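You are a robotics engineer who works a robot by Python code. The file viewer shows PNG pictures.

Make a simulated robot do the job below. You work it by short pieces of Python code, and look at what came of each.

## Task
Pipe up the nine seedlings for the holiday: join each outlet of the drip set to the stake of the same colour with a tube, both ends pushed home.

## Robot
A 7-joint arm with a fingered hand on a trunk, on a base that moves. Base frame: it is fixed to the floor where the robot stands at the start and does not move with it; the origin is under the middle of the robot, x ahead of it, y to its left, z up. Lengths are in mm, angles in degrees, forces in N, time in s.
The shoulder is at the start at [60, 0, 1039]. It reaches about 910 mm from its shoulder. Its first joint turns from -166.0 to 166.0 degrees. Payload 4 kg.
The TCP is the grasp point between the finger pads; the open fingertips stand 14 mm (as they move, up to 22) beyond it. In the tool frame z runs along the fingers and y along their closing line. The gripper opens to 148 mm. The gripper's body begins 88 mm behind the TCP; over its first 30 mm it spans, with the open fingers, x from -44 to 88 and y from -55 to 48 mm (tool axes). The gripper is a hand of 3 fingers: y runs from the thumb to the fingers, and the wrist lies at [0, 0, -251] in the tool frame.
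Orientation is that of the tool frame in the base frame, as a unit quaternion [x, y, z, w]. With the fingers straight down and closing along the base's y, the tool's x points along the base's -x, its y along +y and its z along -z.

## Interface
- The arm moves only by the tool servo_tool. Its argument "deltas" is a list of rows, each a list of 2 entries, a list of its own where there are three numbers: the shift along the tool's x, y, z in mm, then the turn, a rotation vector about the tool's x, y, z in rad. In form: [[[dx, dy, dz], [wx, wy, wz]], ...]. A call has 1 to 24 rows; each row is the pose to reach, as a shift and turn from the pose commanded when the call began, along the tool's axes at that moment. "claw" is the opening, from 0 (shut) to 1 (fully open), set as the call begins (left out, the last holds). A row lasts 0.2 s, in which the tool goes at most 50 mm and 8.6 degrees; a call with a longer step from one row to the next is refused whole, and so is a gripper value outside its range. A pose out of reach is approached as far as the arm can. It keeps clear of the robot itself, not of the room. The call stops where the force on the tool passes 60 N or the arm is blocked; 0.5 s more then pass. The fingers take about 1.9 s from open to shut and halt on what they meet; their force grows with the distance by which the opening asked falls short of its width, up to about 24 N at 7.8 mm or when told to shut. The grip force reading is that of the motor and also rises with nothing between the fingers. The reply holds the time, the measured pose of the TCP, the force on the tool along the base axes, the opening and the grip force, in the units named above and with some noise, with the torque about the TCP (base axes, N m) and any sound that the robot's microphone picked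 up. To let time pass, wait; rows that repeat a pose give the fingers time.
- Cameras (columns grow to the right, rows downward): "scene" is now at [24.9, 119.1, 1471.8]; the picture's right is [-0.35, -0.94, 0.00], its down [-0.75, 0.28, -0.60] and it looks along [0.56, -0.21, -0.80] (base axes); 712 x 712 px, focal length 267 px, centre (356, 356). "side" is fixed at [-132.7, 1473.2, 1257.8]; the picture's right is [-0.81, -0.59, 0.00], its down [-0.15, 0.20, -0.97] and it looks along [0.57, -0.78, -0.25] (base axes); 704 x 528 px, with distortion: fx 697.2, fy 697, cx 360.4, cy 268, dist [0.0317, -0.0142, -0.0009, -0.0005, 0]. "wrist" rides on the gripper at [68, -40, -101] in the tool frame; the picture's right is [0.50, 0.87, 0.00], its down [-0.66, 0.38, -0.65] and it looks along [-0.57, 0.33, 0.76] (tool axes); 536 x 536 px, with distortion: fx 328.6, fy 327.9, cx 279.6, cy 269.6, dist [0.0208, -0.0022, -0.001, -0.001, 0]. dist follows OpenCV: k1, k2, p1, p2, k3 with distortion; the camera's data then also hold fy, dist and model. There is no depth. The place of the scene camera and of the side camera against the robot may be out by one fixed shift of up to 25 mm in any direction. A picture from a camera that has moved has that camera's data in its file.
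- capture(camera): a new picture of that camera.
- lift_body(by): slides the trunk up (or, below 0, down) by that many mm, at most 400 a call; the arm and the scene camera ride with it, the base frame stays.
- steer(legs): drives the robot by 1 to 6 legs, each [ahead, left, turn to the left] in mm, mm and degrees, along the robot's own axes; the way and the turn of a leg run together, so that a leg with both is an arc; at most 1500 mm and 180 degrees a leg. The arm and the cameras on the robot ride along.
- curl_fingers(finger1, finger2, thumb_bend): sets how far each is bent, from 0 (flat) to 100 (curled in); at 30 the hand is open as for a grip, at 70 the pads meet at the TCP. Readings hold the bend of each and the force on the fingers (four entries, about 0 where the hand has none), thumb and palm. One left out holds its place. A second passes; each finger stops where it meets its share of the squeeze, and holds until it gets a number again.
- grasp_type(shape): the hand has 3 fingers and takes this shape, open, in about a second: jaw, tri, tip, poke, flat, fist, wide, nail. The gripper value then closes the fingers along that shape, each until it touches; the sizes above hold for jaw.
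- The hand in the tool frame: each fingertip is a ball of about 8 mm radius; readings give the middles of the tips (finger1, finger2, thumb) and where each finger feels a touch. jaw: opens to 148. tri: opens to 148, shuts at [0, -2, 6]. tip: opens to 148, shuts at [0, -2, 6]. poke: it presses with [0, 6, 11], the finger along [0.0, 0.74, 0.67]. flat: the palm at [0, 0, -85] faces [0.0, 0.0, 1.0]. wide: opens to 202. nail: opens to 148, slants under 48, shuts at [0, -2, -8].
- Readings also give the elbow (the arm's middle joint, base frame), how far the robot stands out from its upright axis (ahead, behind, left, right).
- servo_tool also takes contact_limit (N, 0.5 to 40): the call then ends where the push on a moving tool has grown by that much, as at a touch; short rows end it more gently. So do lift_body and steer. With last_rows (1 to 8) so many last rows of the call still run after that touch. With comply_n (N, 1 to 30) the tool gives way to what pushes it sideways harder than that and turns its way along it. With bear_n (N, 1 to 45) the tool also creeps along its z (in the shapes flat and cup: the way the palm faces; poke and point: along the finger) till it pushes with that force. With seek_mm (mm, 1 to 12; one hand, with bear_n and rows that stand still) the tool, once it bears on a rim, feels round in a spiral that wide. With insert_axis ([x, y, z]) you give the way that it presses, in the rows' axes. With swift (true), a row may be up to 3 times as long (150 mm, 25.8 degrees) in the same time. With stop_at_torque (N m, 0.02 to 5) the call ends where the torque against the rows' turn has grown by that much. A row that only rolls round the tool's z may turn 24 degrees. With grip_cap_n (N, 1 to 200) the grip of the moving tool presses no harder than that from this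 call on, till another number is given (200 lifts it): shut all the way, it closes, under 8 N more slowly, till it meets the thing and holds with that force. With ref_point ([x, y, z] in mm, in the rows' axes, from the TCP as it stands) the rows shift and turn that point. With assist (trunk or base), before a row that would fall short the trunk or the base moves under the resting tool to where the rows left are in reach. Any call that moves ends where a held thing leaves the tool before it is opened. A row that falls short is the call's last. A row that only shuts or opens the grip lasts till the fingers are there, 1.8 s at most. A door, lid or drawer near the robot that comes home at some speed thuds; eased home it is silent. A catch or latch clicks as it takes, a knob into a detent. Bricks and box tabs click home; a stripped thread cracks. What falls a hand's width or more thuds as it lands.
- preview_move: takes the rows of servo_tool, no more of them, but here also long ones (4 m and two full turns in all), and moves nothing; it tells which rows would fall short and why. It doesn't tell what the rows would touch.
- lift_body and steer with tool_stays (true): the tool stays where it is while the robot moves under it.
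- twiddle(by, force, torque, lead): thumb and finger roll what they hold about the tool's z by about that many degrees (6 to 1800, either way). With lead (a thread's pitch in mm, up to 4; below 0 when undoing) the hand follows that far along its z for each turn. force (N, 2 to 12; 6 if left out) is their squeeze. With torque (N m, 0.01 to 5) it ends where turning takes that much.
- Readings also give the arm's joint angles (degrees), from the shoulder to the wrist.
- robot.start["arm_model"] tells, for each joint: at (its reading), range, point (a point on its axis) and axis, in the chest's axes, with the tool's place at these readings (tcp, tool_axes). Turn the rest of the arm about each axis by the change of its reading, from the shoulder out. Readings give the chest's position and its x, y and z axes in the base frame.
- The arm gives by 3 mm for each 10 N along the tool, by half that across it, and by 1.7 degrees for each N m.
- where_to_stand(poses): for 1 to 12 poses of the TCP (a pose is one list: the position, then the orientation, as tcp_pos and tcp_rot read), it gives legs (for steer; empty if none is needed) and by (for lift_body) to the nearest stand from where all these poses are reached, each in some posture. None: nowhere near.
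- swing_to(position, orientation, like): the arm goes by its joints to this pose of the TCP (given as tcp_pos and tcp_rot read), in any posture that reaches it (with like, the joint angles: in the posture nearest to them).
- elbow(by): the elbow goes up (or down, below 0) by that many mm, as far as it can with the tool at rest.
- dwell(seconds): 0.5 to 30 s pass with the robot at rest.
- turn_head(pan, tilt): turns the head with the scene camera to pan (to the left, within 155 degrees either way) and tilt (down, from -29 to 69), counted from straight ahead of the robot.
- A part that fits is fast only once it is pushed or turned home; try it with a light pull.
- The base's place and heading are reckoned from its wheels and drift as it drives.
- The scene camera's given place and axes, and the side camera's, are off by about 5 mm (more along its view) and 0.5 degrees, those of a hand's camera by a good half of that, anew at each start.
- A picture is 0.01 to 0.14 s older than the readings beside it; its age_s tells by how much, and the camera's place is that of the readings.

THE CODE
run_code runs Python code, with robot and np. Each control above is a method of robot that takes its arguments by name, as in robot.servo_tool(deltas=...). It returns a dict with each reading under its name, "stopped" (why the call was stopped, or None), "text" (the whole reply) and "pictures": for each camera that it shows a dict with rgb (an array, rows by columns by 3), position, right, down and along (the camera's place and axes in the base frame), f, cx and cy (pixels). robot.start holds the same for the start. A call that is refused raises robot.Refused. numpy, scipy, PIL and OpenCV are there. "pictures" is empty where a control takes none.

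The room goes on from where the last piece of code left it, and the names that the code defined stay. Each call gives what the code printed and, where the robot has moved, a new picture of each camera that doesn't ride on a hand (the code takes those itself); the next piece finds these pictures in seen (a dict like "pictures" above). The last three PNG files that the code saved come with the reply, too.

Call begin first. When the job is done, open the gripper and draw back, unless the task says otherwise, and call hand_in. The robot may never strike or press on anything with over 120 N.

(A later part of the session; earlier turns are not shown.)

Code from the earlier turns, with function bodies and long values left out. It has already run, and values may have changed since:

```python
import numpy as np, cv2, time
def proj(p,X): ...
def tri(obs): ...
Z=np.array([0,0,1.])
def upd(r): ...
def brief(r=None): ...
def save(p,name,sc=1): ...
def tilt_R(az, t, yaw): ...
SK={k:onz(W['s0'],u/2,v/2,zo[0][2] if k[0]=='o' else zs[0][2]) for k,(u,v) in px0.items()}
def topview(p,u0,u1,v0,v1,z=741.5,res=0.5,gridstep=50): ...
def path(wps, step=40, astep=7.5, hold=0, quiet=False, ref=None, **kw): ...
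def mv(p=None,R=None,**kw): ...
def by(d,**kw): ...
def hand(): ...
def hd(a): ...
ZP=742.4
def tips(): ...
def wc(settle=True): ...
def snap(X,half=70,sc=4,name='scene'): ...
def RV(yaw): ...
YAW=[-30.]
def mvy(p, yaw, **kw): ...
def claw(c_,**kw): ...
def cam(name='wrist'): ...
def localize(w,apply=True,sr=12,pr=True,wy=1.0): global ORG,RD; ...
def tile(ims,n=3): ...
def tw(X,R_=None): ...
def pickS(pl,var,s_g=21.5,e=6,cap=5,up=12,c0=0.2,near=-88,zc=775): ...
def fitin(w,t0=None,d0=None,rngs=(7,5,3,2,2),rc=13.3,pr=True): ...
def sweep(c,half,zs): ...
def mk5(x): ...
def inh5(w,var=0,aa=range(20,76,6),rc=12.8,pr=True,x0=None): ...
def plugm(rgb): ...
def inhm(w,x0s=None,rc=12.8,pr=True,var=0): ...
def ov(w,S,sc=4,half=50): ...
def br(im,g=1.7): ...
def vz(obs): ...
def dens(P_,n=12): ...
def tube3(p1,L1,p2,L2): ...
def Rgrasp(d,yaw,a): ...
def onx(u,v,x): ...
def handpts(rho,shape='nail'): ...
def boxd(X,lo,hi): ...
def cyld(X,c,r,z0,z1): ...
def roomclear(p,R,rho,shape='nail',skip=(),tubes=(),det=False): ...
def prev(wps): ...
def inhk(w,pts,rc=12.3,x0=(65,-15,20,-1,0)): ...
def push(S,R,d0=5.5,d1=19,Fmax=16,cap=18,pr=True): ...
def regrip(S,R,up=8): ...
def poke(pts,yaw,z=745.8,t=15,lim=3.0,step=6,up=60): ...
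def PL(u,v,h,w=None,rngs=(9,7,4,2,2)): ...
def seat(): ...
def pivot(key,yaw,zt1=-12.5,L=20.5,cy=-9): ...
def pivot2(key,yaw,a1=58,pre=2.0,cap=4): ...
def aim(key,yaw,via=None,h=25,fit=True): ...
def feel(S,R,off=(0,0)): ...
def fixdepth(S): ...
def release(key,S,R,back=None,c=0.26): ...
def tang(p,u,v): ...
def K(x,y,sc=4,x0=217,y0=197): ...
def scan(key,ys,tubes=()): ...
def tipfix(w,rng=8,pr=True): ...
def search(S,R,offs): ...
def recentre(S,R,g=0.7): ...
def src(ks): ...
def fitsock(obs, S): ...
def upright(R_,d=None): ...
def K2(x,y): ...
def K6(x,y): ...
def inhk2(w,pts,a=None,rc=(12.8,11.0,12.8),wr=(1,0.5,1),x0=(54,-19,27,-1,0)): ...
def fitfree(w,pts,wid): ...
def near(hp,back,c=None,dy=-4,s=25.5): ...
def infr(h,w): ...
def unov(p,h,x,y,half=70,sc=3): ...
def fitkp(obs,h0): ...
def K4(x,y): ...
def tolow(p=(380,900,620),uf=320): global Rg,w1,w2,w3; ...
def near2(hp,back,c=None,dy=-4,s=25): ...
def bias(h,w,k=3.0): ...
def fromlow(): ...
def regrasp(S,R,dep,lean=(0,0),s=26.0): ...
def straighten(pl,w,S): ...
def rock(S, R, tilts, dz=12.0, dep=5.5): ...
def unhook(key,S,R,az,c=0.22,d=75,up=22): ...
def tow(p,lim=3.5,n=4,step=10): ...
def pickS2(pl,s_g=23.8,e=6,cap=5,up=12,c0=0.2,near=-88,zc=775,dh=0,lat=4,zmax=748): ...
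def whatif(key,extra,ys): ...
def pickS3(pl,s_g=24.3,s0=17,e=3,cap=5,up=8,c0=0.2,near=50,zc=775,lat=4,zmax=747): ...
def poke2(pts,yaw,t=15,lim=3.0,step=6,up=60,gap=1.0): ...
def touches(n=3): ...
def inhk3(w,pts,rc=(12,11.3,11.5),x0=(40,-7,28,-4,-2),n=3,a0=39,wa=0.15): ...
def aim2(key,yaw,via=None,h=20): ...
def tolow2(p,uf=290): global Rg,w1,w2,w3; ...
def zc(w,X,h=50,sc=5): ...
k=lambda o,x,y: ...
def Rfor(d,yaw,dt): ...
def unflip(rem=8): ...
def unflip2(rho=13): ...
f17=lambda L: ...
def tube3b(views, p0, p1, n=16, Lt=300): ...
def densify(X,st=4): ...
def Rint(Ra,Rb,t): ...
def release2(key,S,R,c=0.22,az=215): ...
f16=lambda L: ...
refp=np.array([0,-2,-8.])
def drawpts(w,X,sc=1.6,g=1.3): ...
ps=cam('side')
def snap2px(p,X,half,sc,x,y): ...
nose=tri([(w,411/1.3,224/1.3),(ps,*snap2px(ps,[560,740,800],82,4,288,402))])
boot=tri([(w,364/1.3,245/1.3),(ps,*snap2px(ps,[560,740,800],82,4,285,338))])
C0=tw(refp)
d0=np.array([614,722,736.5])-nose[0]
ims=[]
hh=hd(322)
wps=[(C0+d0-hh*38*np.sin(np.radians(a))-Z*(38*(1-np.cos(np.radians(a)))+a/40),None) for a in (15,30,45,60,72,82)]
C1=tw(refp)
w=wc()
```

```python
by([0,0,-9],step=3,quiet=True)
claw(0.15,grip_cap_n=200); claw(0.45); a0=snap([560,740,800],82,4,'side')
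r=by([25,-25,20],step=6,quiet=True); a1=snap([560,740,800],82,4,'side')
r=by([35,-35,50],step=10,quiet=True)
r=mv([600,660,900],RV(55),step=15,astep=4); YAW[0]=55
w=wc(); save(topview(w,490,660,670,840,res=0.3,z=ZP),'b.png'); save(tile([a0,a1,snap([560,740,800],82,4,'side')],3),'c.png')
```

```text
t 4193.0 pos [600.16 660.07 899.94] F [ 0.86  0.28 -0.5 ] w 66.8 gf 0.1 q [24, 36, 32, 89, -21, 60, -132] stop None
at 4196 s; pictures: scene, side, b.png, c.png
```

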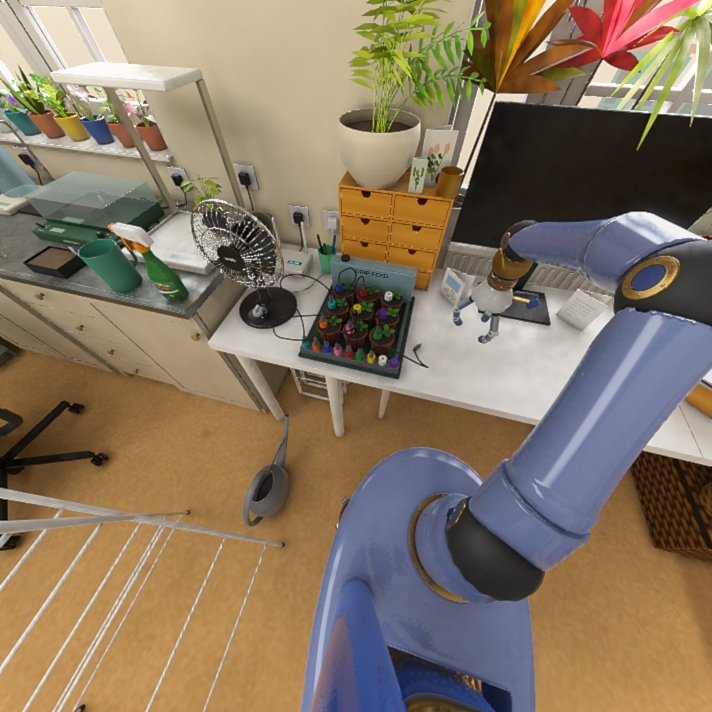

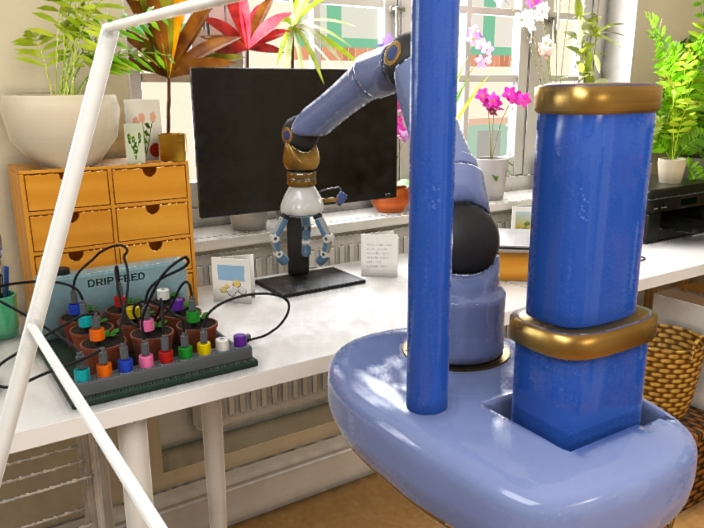

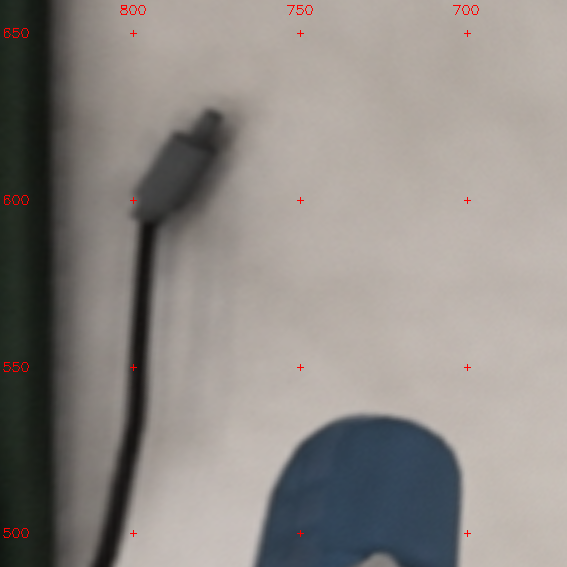

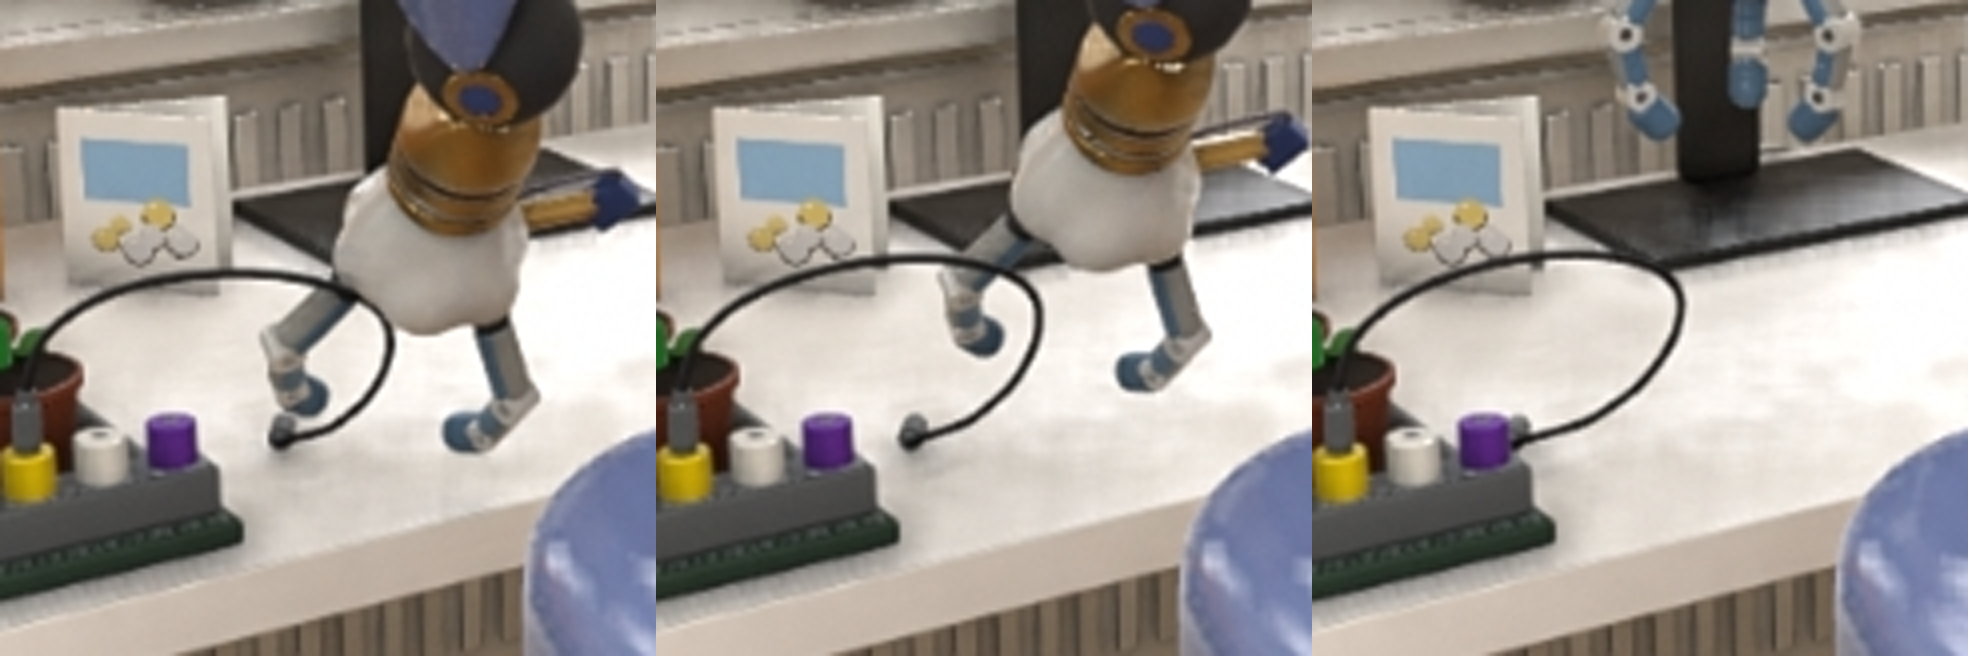

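```python
claw(0.8); upd(robot.dwell(seconds=8))
mvy([510,690,920],35,quiet=True); w1=wc(); localize(w1); w1=wc()
mvy([620,690,910],65,quiet=True); w2=wc(); brief()
save(br(w1['rgb'],1.2),'b.png',1.6); save(br(w2['rgb'],1.2),'c.png',1.6)
save(topview(w2,490,660,700,870,res=0.3,z=ZP),'a.png')
```

```text
loc n 3 shift [0.39 0.76 0.14 0.15] res 0.14
t 4215.1 pos [619.69 692.   910.19] F [0.85 0.05 0.1 ] w 116.5 gf 0.0 q [21, 39, 34, 83, -23, 65, -138] stop None
at 4215 s; pictures: scene, side, b.png, c.png, a.png
```

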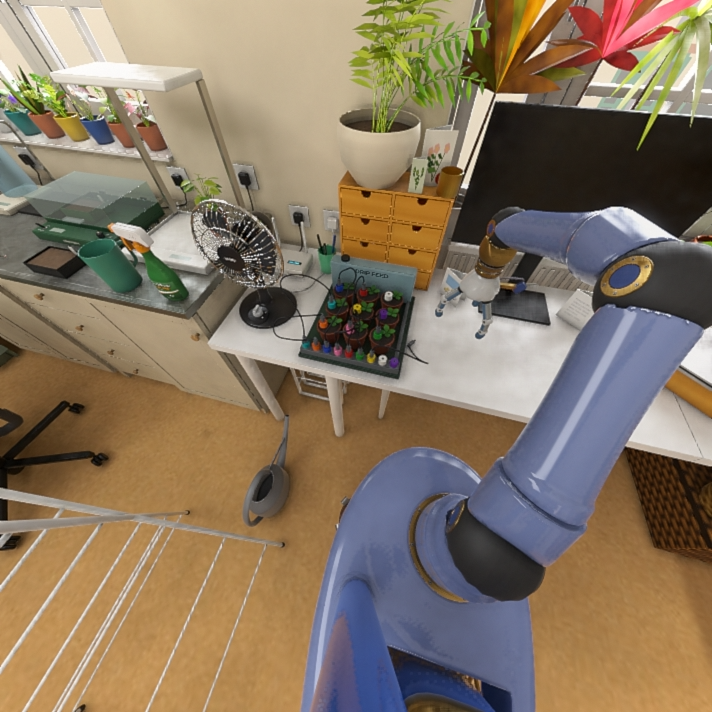

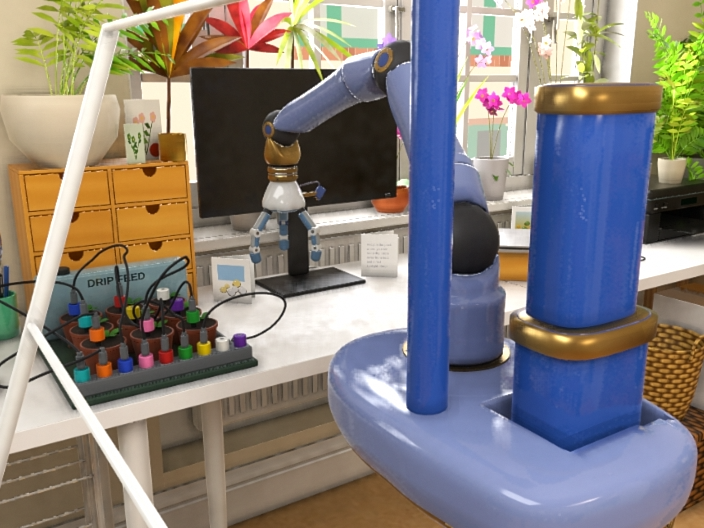

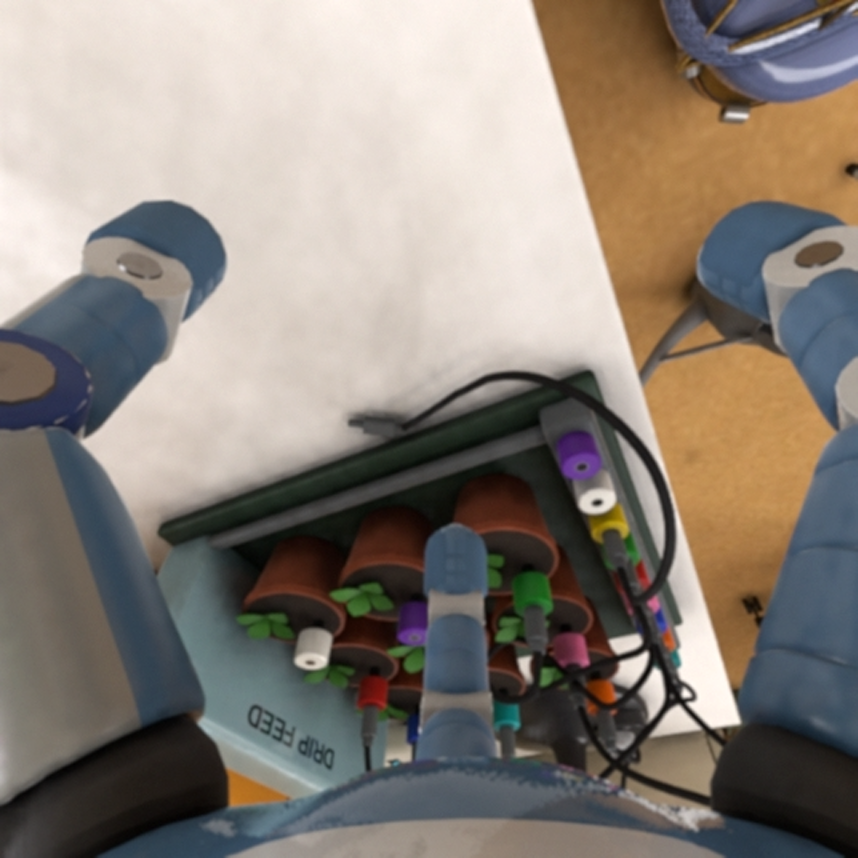

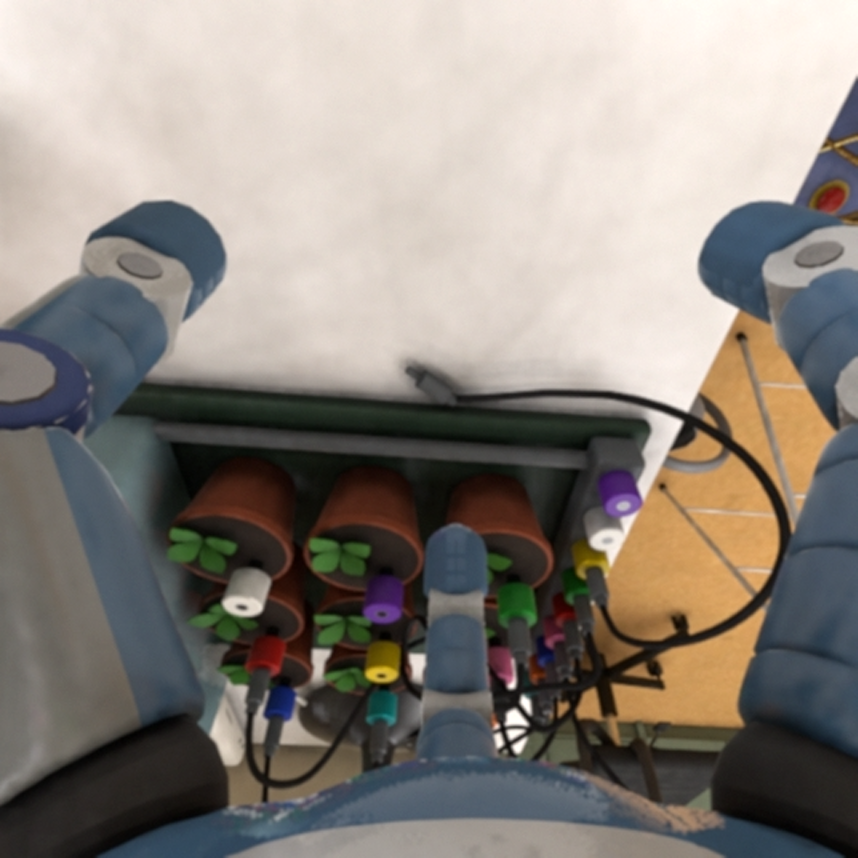

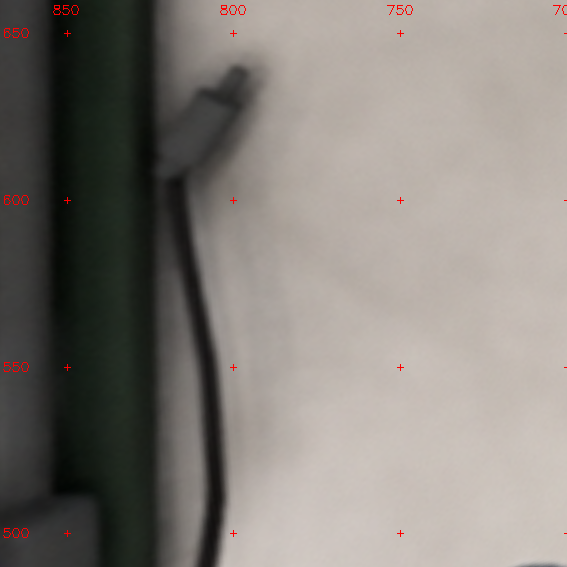

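```python
Yb=f16([(403,426),(430,410),(460,392),(490,377),(520,375),(555,385),(595,405),(630,440),(658,480),(670,530),(665,570),(648,595),(632,594),(622,568)])
Yc=f16([(457,398),(500,397),(550,394),(600,394),(645,401),(690,420),(730,445),(765,483),(783,525),(778,570),(755,605),(715,632),(670,645),(630,642),(610,627),(602,605)])
TY=tube3b([(w1,Yb),(w2,Yc)],np.array([606,817,742.]),SK['o_yellow']+[0,0,28],n=20); print(TY.round(0))
mvy([600,700,930],-210); 
LUT={}
for c_ in [0.8,0.7,0.6,0.55,0.5,0.45,0.4,0.35,0.3,0.25,0.2]:
    claw(c_); LUT[c_]=tips().copy(); print(c_,LUT[c_].round(1).tolist())
claw(0.6)
```

```text
res 1.3373990317842792 len 383.91814230853504
[[606. 817. 742.]
 [585. 809. 750.]
 [566. 802. 754.]
 [548. 795. 760.]
 [530. 786. 769.]
 [518. 779. 783.]
 [509. 770. 799.]
 [502. 765. 814.]
 [493. 762. 830.]
 [482. 766. 841.]
 [475. 770. 855.]
 [470. 779. 866.]
 [467. 791. 869.]
 [467. 806. 876.]
 [470. 829. 879.]
 [476. 852. 877.]
 [484. 873. 872.]
 [488. 895. 860.]
 [496. 913. 846.]
 [498. 923. 823.]]
t 4223.9 pos [599.13 699.81 929.39] F [ 0.45 -0.02  0.3 ] w 116.5 gf 0.0 q [-20, 33, -25, 86, 15, 64, 112] stop None 
0.8 [[58.0, 33.6, 6.7], [-58.2, 33.5, 5.5], [-0.2, -66.8, 6.1]]
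0.7 [[51.1, 29.7, 6.0], [-51.1, 30.1, 5.9], [0.4, -59.5, 5.6]]
0.6 [[44.8, 26.3, 5.3], [-44.7, 25.5, 5.2], [0.2, -51.5, 5.8]]
0.55 [[42.9, 23.6, 5.9], [-42.0, 25.2, 5.6], [0.1, -48.8, 6.1]]
0.5 [[38.5, 23.7, 6.0], [-38.9, 22.9, 6.5], [0.2, -45.1, 6.5]]
0.45 [[34.4, 20.4, 2.6], [-36.0, 21.2, 3.2], [-0.3, -41.3, 3.2]]
0.4 [[32.7, 19.6, -1.8], [-32.8, 17.4, -2.0], [0.5, -38.3, -1.6]]
0.35 [[29.3, 17.2, -6.4], [-29.0, 16.9, -6.3], [-0.2, -33.5, -5.9]]
0.3 [[26.0, 15.3, -8.1], [-25.6, 15.5, -7.4], [-0.8, -29.9, -7.5]]
0.25 [[22.2, 13.1, -7.8], [-22.8, 12.6, -7.8], [0.0, -26.6, -7.7]]
0.2 [[19.7, 10.6, -8.7], [-19.0, 11.6, -9.8], [0.9, -22.6, -8.1]]
at 4242 s; pictures: scene, side
```

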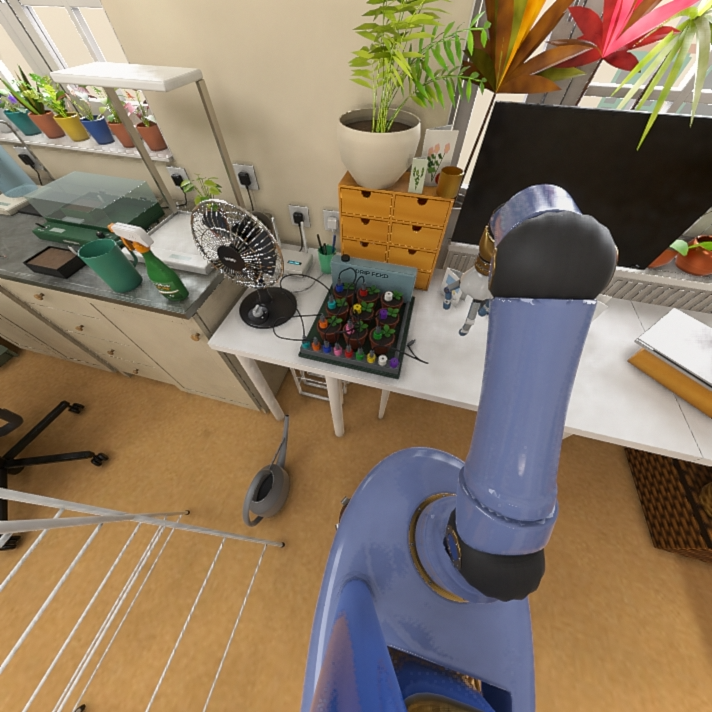

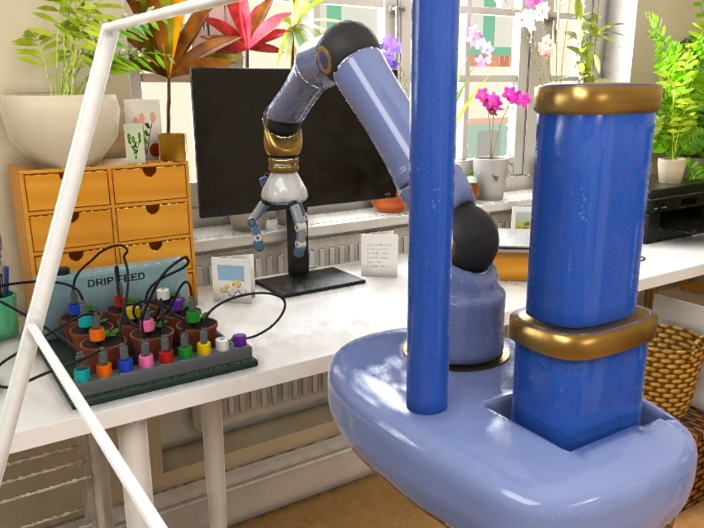

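```python
claw(0.55); reft=np.array([0,-48.6,6.0]); Rn=tilt_R(60,4,-210)
P0=np.array([570,815.5,754.])
print(roomclear(P0-Rn@reft,Rn,48,shape='jaw',tubes=[densify(TY)]),roomclear(P0-Rn@reft,Rn,48,shape='jaw'))
mv([600,805,860],Rn,ref=reft,step=20,quiet=True)
mv([590,812,790],Rn,ref=reft,step=10,quiet=True)
mv([575,815.5,768],Rn,ref=reft,step=6,quiet=True); w=wc()
save(drawpts(w,np.r_[TY,[P0],[[500,826,751],[550,826,751],[600,826,751]]]),'a.png'); save(snap([540,780,800],82,4,'side'),'b.png'); brief()
```

```text
(-0.2, 'tube0', 26) (4.3, 'tray', 27)
t 4249.2 pos [551.22 774.36 777.19] F [-0.92 -0.63  0.7 ] w 80.8 gf 0.0 q [-29, 43, -22, 100, 17, 43, 120] stop None
at 4249 s; pictures: scene, side, a.png, b.png
```

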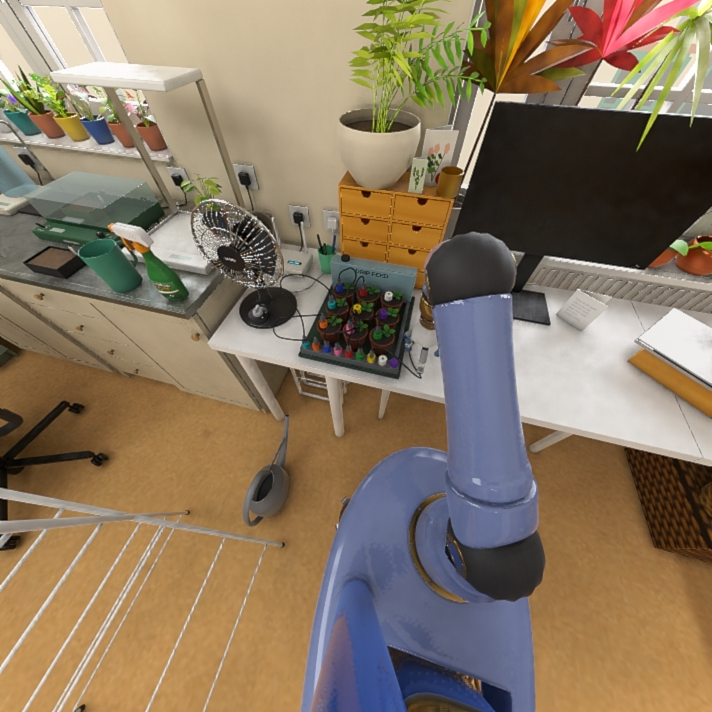

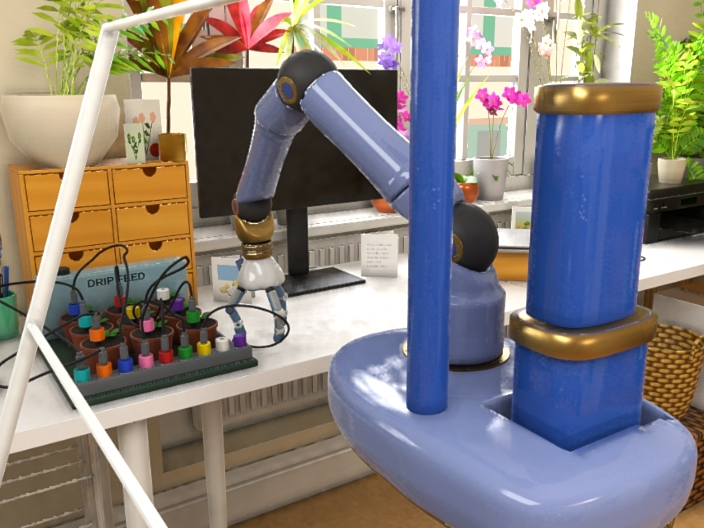

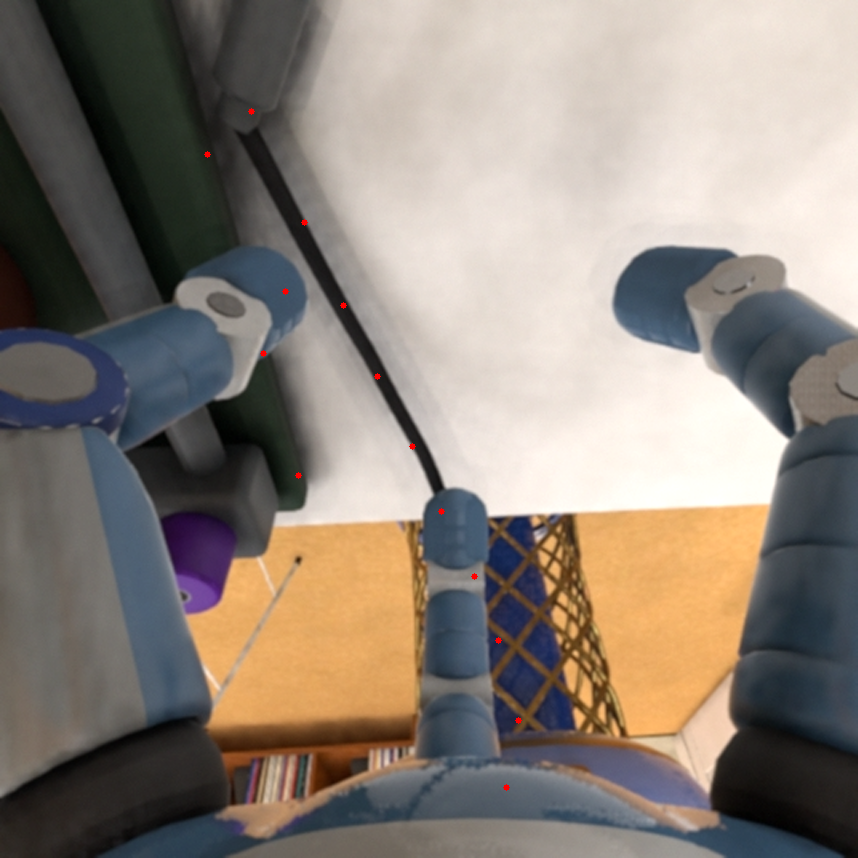

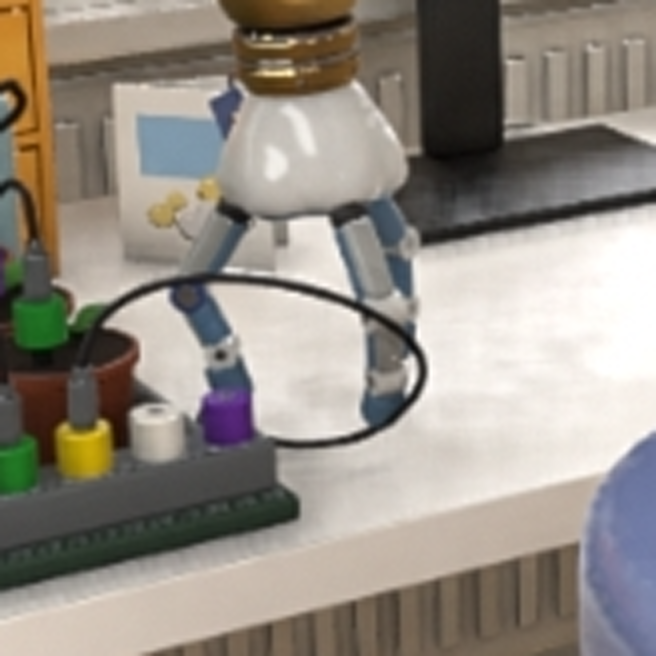

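```python
ims=[]
r=path([([572,816,754],Rn),([572,812,748],Rn),([572,800,746.5],Rn)],ref=reft,step=2,contact_limit=2.5); ims.append(br(wc()['rgb'],1.1))
if not r['stopped']:
    r=path([([575,775,746.5],Rn)],ref=reft,step=3,contact_limit=2.5,quiet=True); ims.append(br(wc()['rgb'],1.1))
    r=path([([582,750,746.5],Rn)],ref=reft,step=3,contact_limit=2.5,quiet=True); w=wc(); ims.append(br(w['rgb'],1.1)); ims.append(snap([540,760,790],67,4,'side'))
save(tile(ims,2),'a.png'); hand()
```

```text
t 4253.3 pos [549.13 758.65 755.89] F [0.06 0.36 0.4 ] w 80.8 gf 0.0 q [-27, 45, -21, 101, 18, 40, 118] stop None 
t 4258.4 pos [549.71 731.31 756.09] F [-0.49  0.11  1.  ] w 80.6 gf 0.1 q [-24, 45, -21, 102, 18, 39, 114] stop stopped in row 3: the force on the tool changed by as much as was asked; the commanded pose now lies on the row's line, as far along as the tool got 
  tips [[42.2, 23.3, 6.0], [-41.4, 24.6, 6.0], [0.3, -48.7, 5.4]] ff [0.1, 0.0, 0.0, 0.1, 0.0, 0.0] gf 0.0 touch None F [0.69 0.42 1.  ]
at 4259 s; pictures: scene, side, a.png
```

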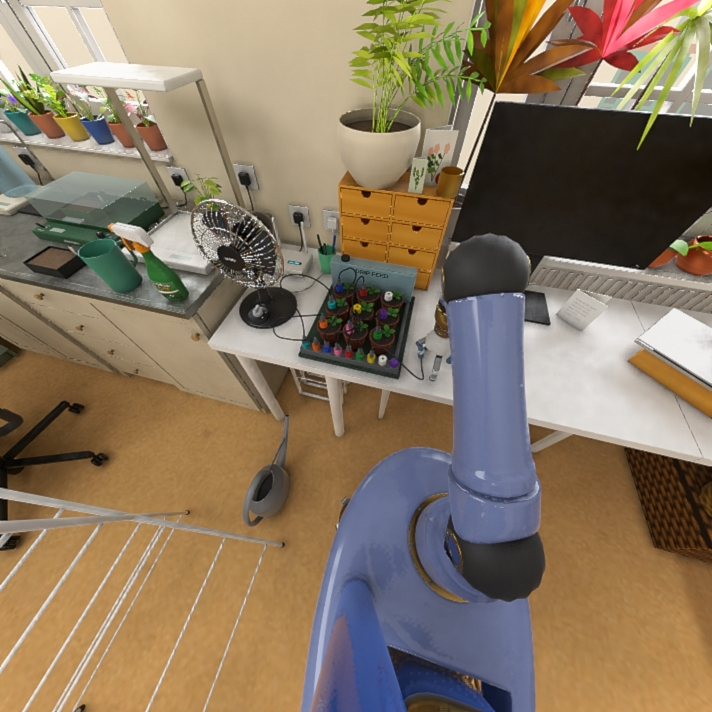

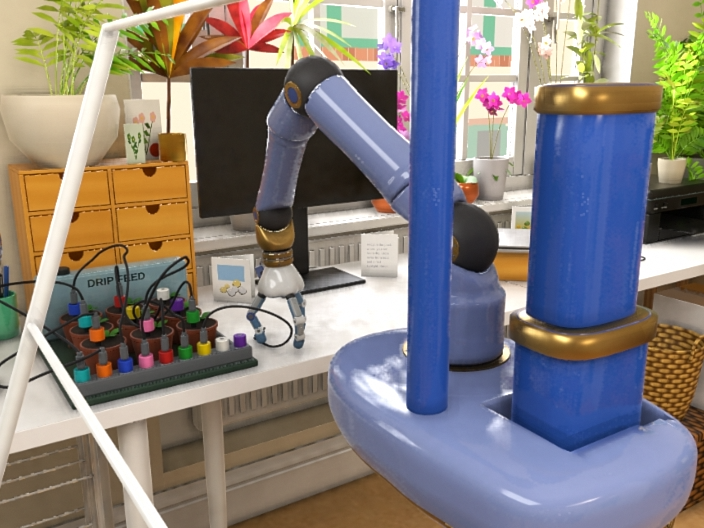

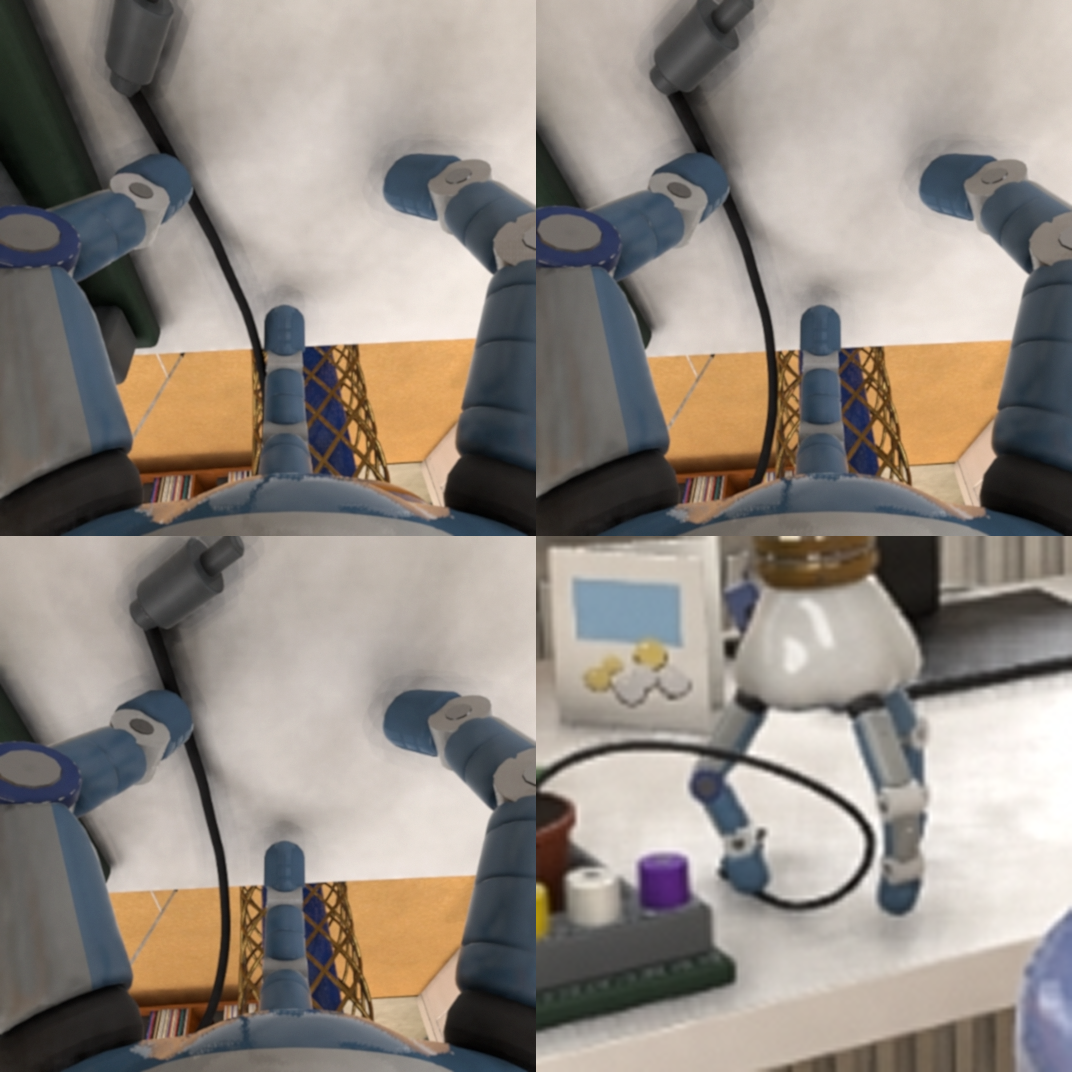

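```python
T0=tw(reft); print(T0)
r=path([(T0+[3,2,1.5],Rn),(T0+[18,2,1.5],Rn)],ref=reft,step=3,contact_limit=3,quiet=True); w=wc()
save(tile([br(w['rgb'],1.1),topview(w,530,660,700,830,res=0.25,z=ZP)],2),'a.png'); print(tw(reft))
```

```text
[573.65 772.89 746.57]
[593.53 774.51 748.49]
at 4262 s; pictures: scene, side, a.png
```

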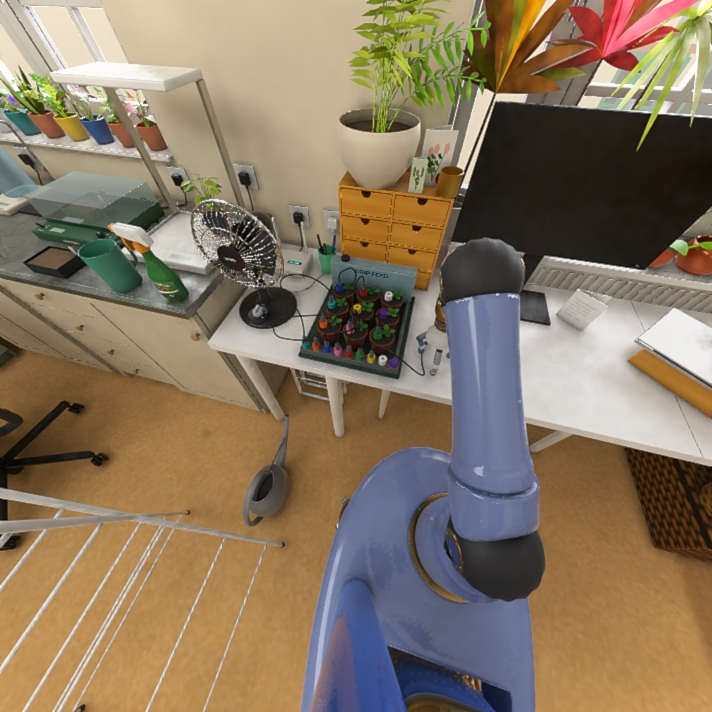

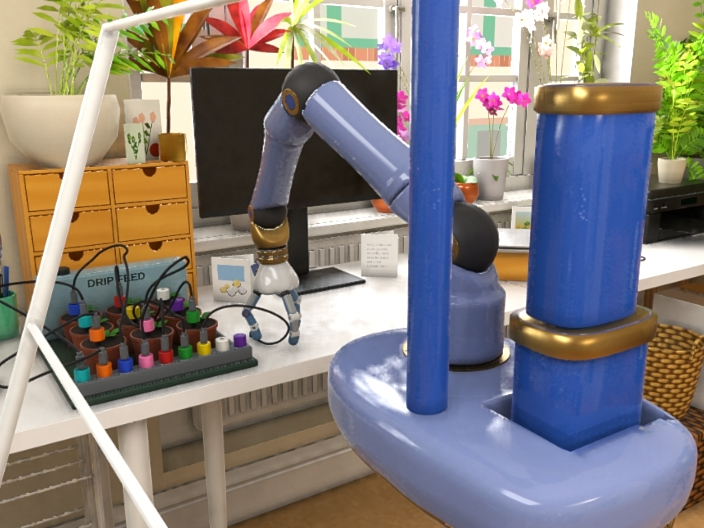

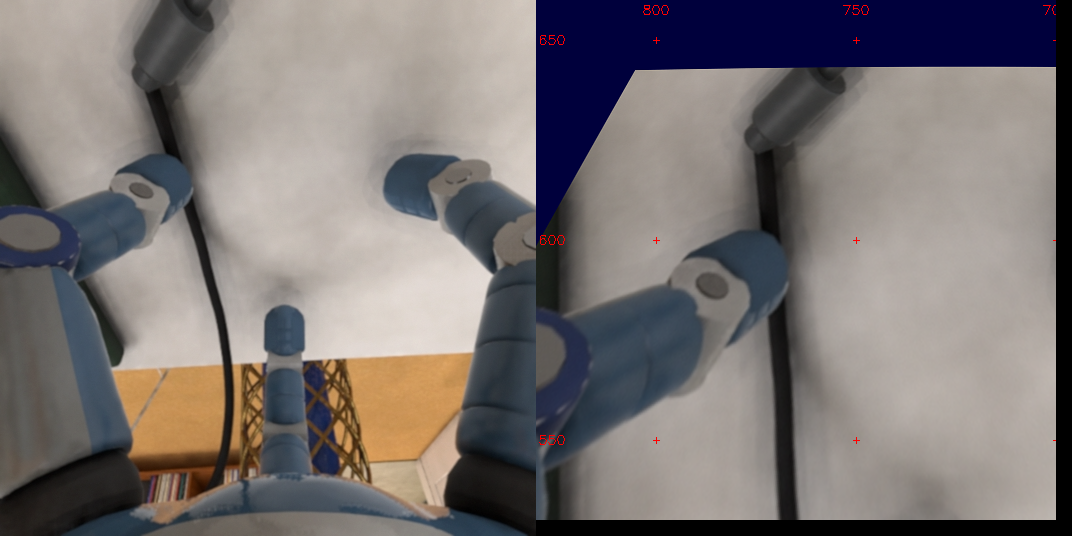

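```python
T0=tw(reft)
r=path([(np.r_[T0[:2]+[-18,-8],747.3],Rn),(np.r_[T0[:2]+[-34,-18],747.3],Rn)],ref=reft,step=3,contact_limit=3.5,quiet=True); w=wc()
save(tile([br(w['rgb'],1.1),topview(w,520,650,690,820,res=0.25,z=ZP)],2),'a.png'); print(tw(reft))
```

```text
[560.25 758.03 747.19]
at 4266 s; pictures: scene, side, a.png
```

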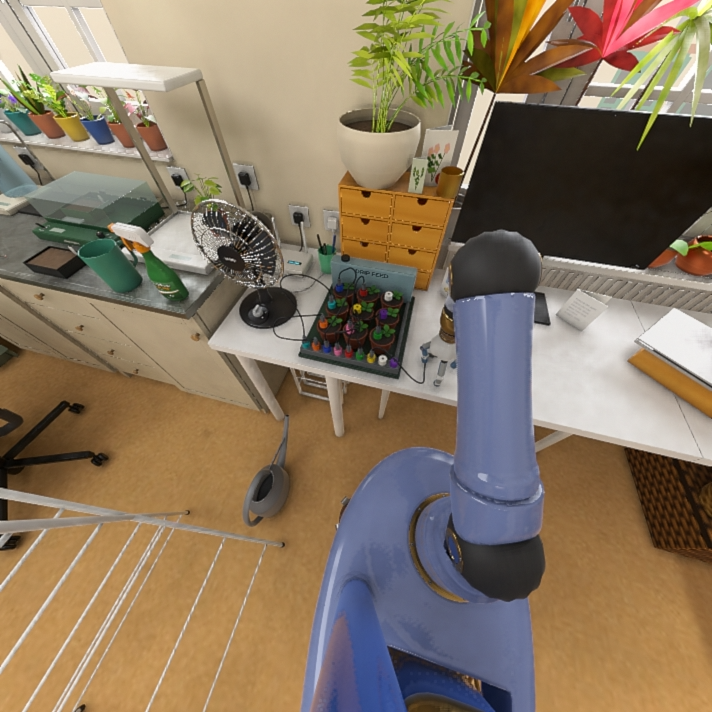

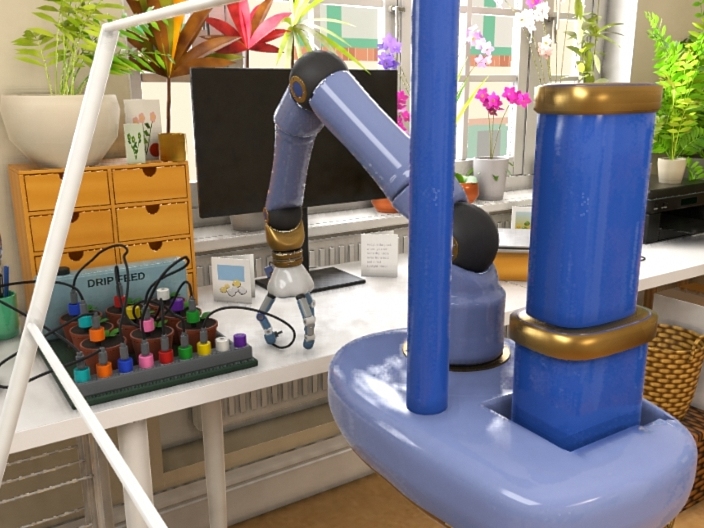

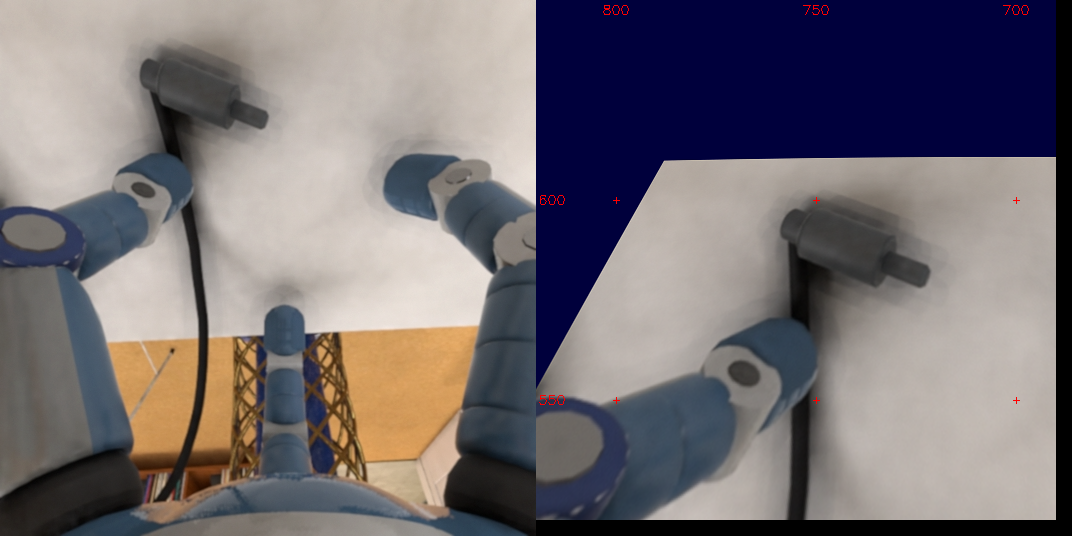

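```python
T0=tw(reft); T0[2]=747.3; ims=[]
p=T0+32*hd(252); path([(p,Rn)],ref=reft,step=3,contact_limit=3.5,quiet=True); w=wc(); ims.append(topview(w,520,670,670,820,res=0.3,z=ZP))
wps=[]
for az in (350,10,30): p=p+11*hd(az); wps.append((p,Rn))
path(wps,ref=reft,step=3,contact_limit=3.5,quiet=True); w=wc(); ims.append(topview(w,520,670,670,820,res=0.3,z=ZP))
save(tile(ims,2),'a.png'); print(tw(reft))
```

```text
[581.15 734.95 746.77]
at 4275 s; pictures: scene, side, a.png
```

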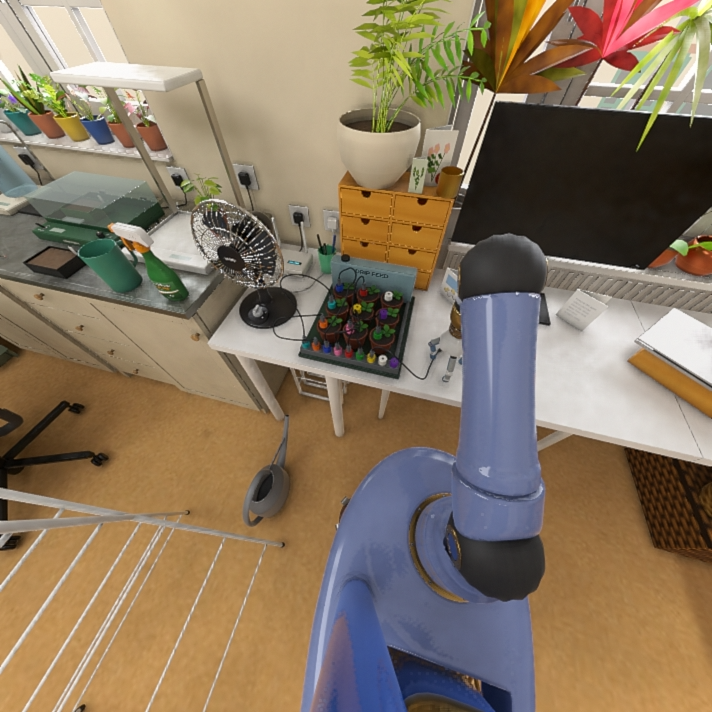

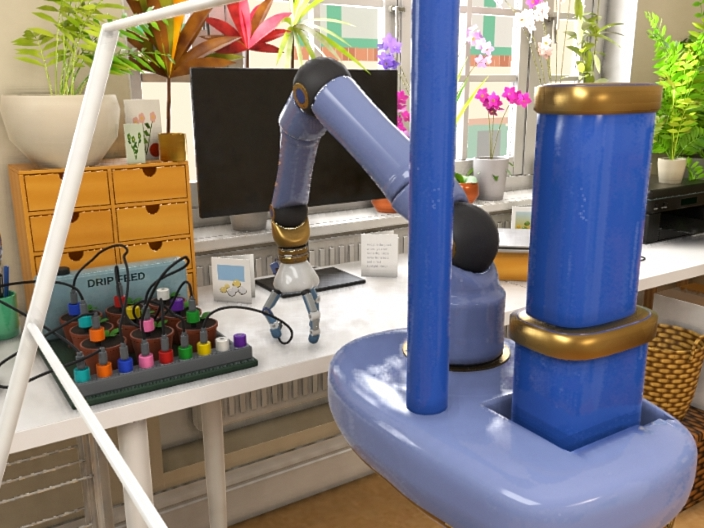

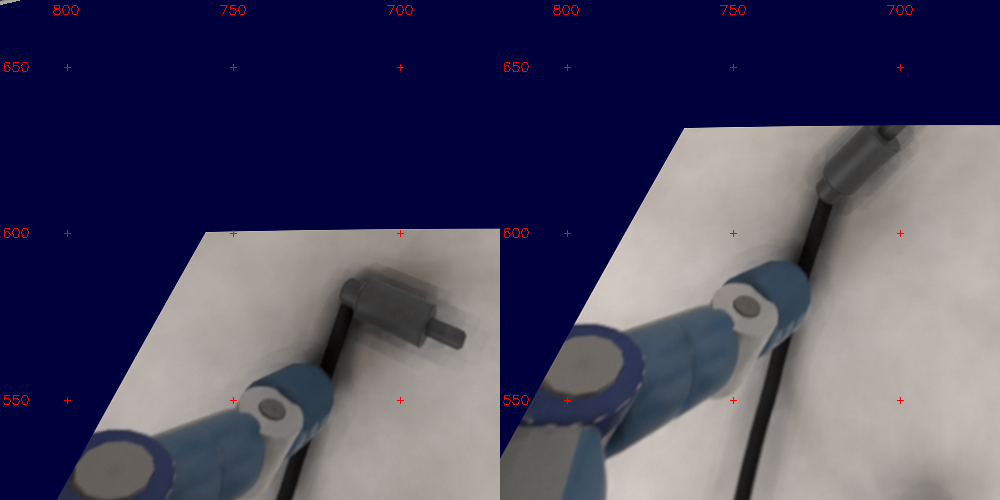

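```python
T0=tw(reft); T0[2]=747.3
p=T0+10*hd(52); path([(p,Rn)],ref=reft,step=3,contact_limit=3.5,quiet=True); w=wc(); i0=topview(w,550,700,670,820,res=0.3,z=ZP)
bo=np.array([618,731,747.]); g_=bo+12*hd(334); Tt=g_+25*hd(64)
r=path([(p+[3,8,4],Rn),(np.r_[Tt[0]-22,Tt[1]+6,750],Rn),(Tt+[0,0,0.5],Rn),(Tt-[0,0,0.7],Rn)],ref=reft,step=40,hold=1)
w=wc(); i1=topview(w,550,700,670,820,res=0.3,z=ZP); upd(robot.dwell(seconds=3)); w=wc(); i2=topview(w,550,700,670,820,res=0.3,z=ZP)
save(tile([i0,i1,i2],3),'a.png'); save(br(w['rgb'],1.1),'b.png',1.3); print(tw(reft)); hand()
```

```text
t 4279.3 pos [615.86 706.72 755.19] F [ 0.24 -0.55  2.  ] w 80.0 gf 0.2 q [-18, 52, -21, 86, 19, 47, 112] stop None 
[639.8  748.29 745.93]
  tips [[42.2, 23.3, 6.0], [-41.4, 24.6, 6.0], [0.3, -49.4, 5.9]] ff [0.1, 0.0, 0.0, 0.0, 0.1, 0.0] gf 0.1 touch None F [-0.99 -1.21  0.7 ]
at 4284 s; pictures: scene, side, a.png, b.png
```

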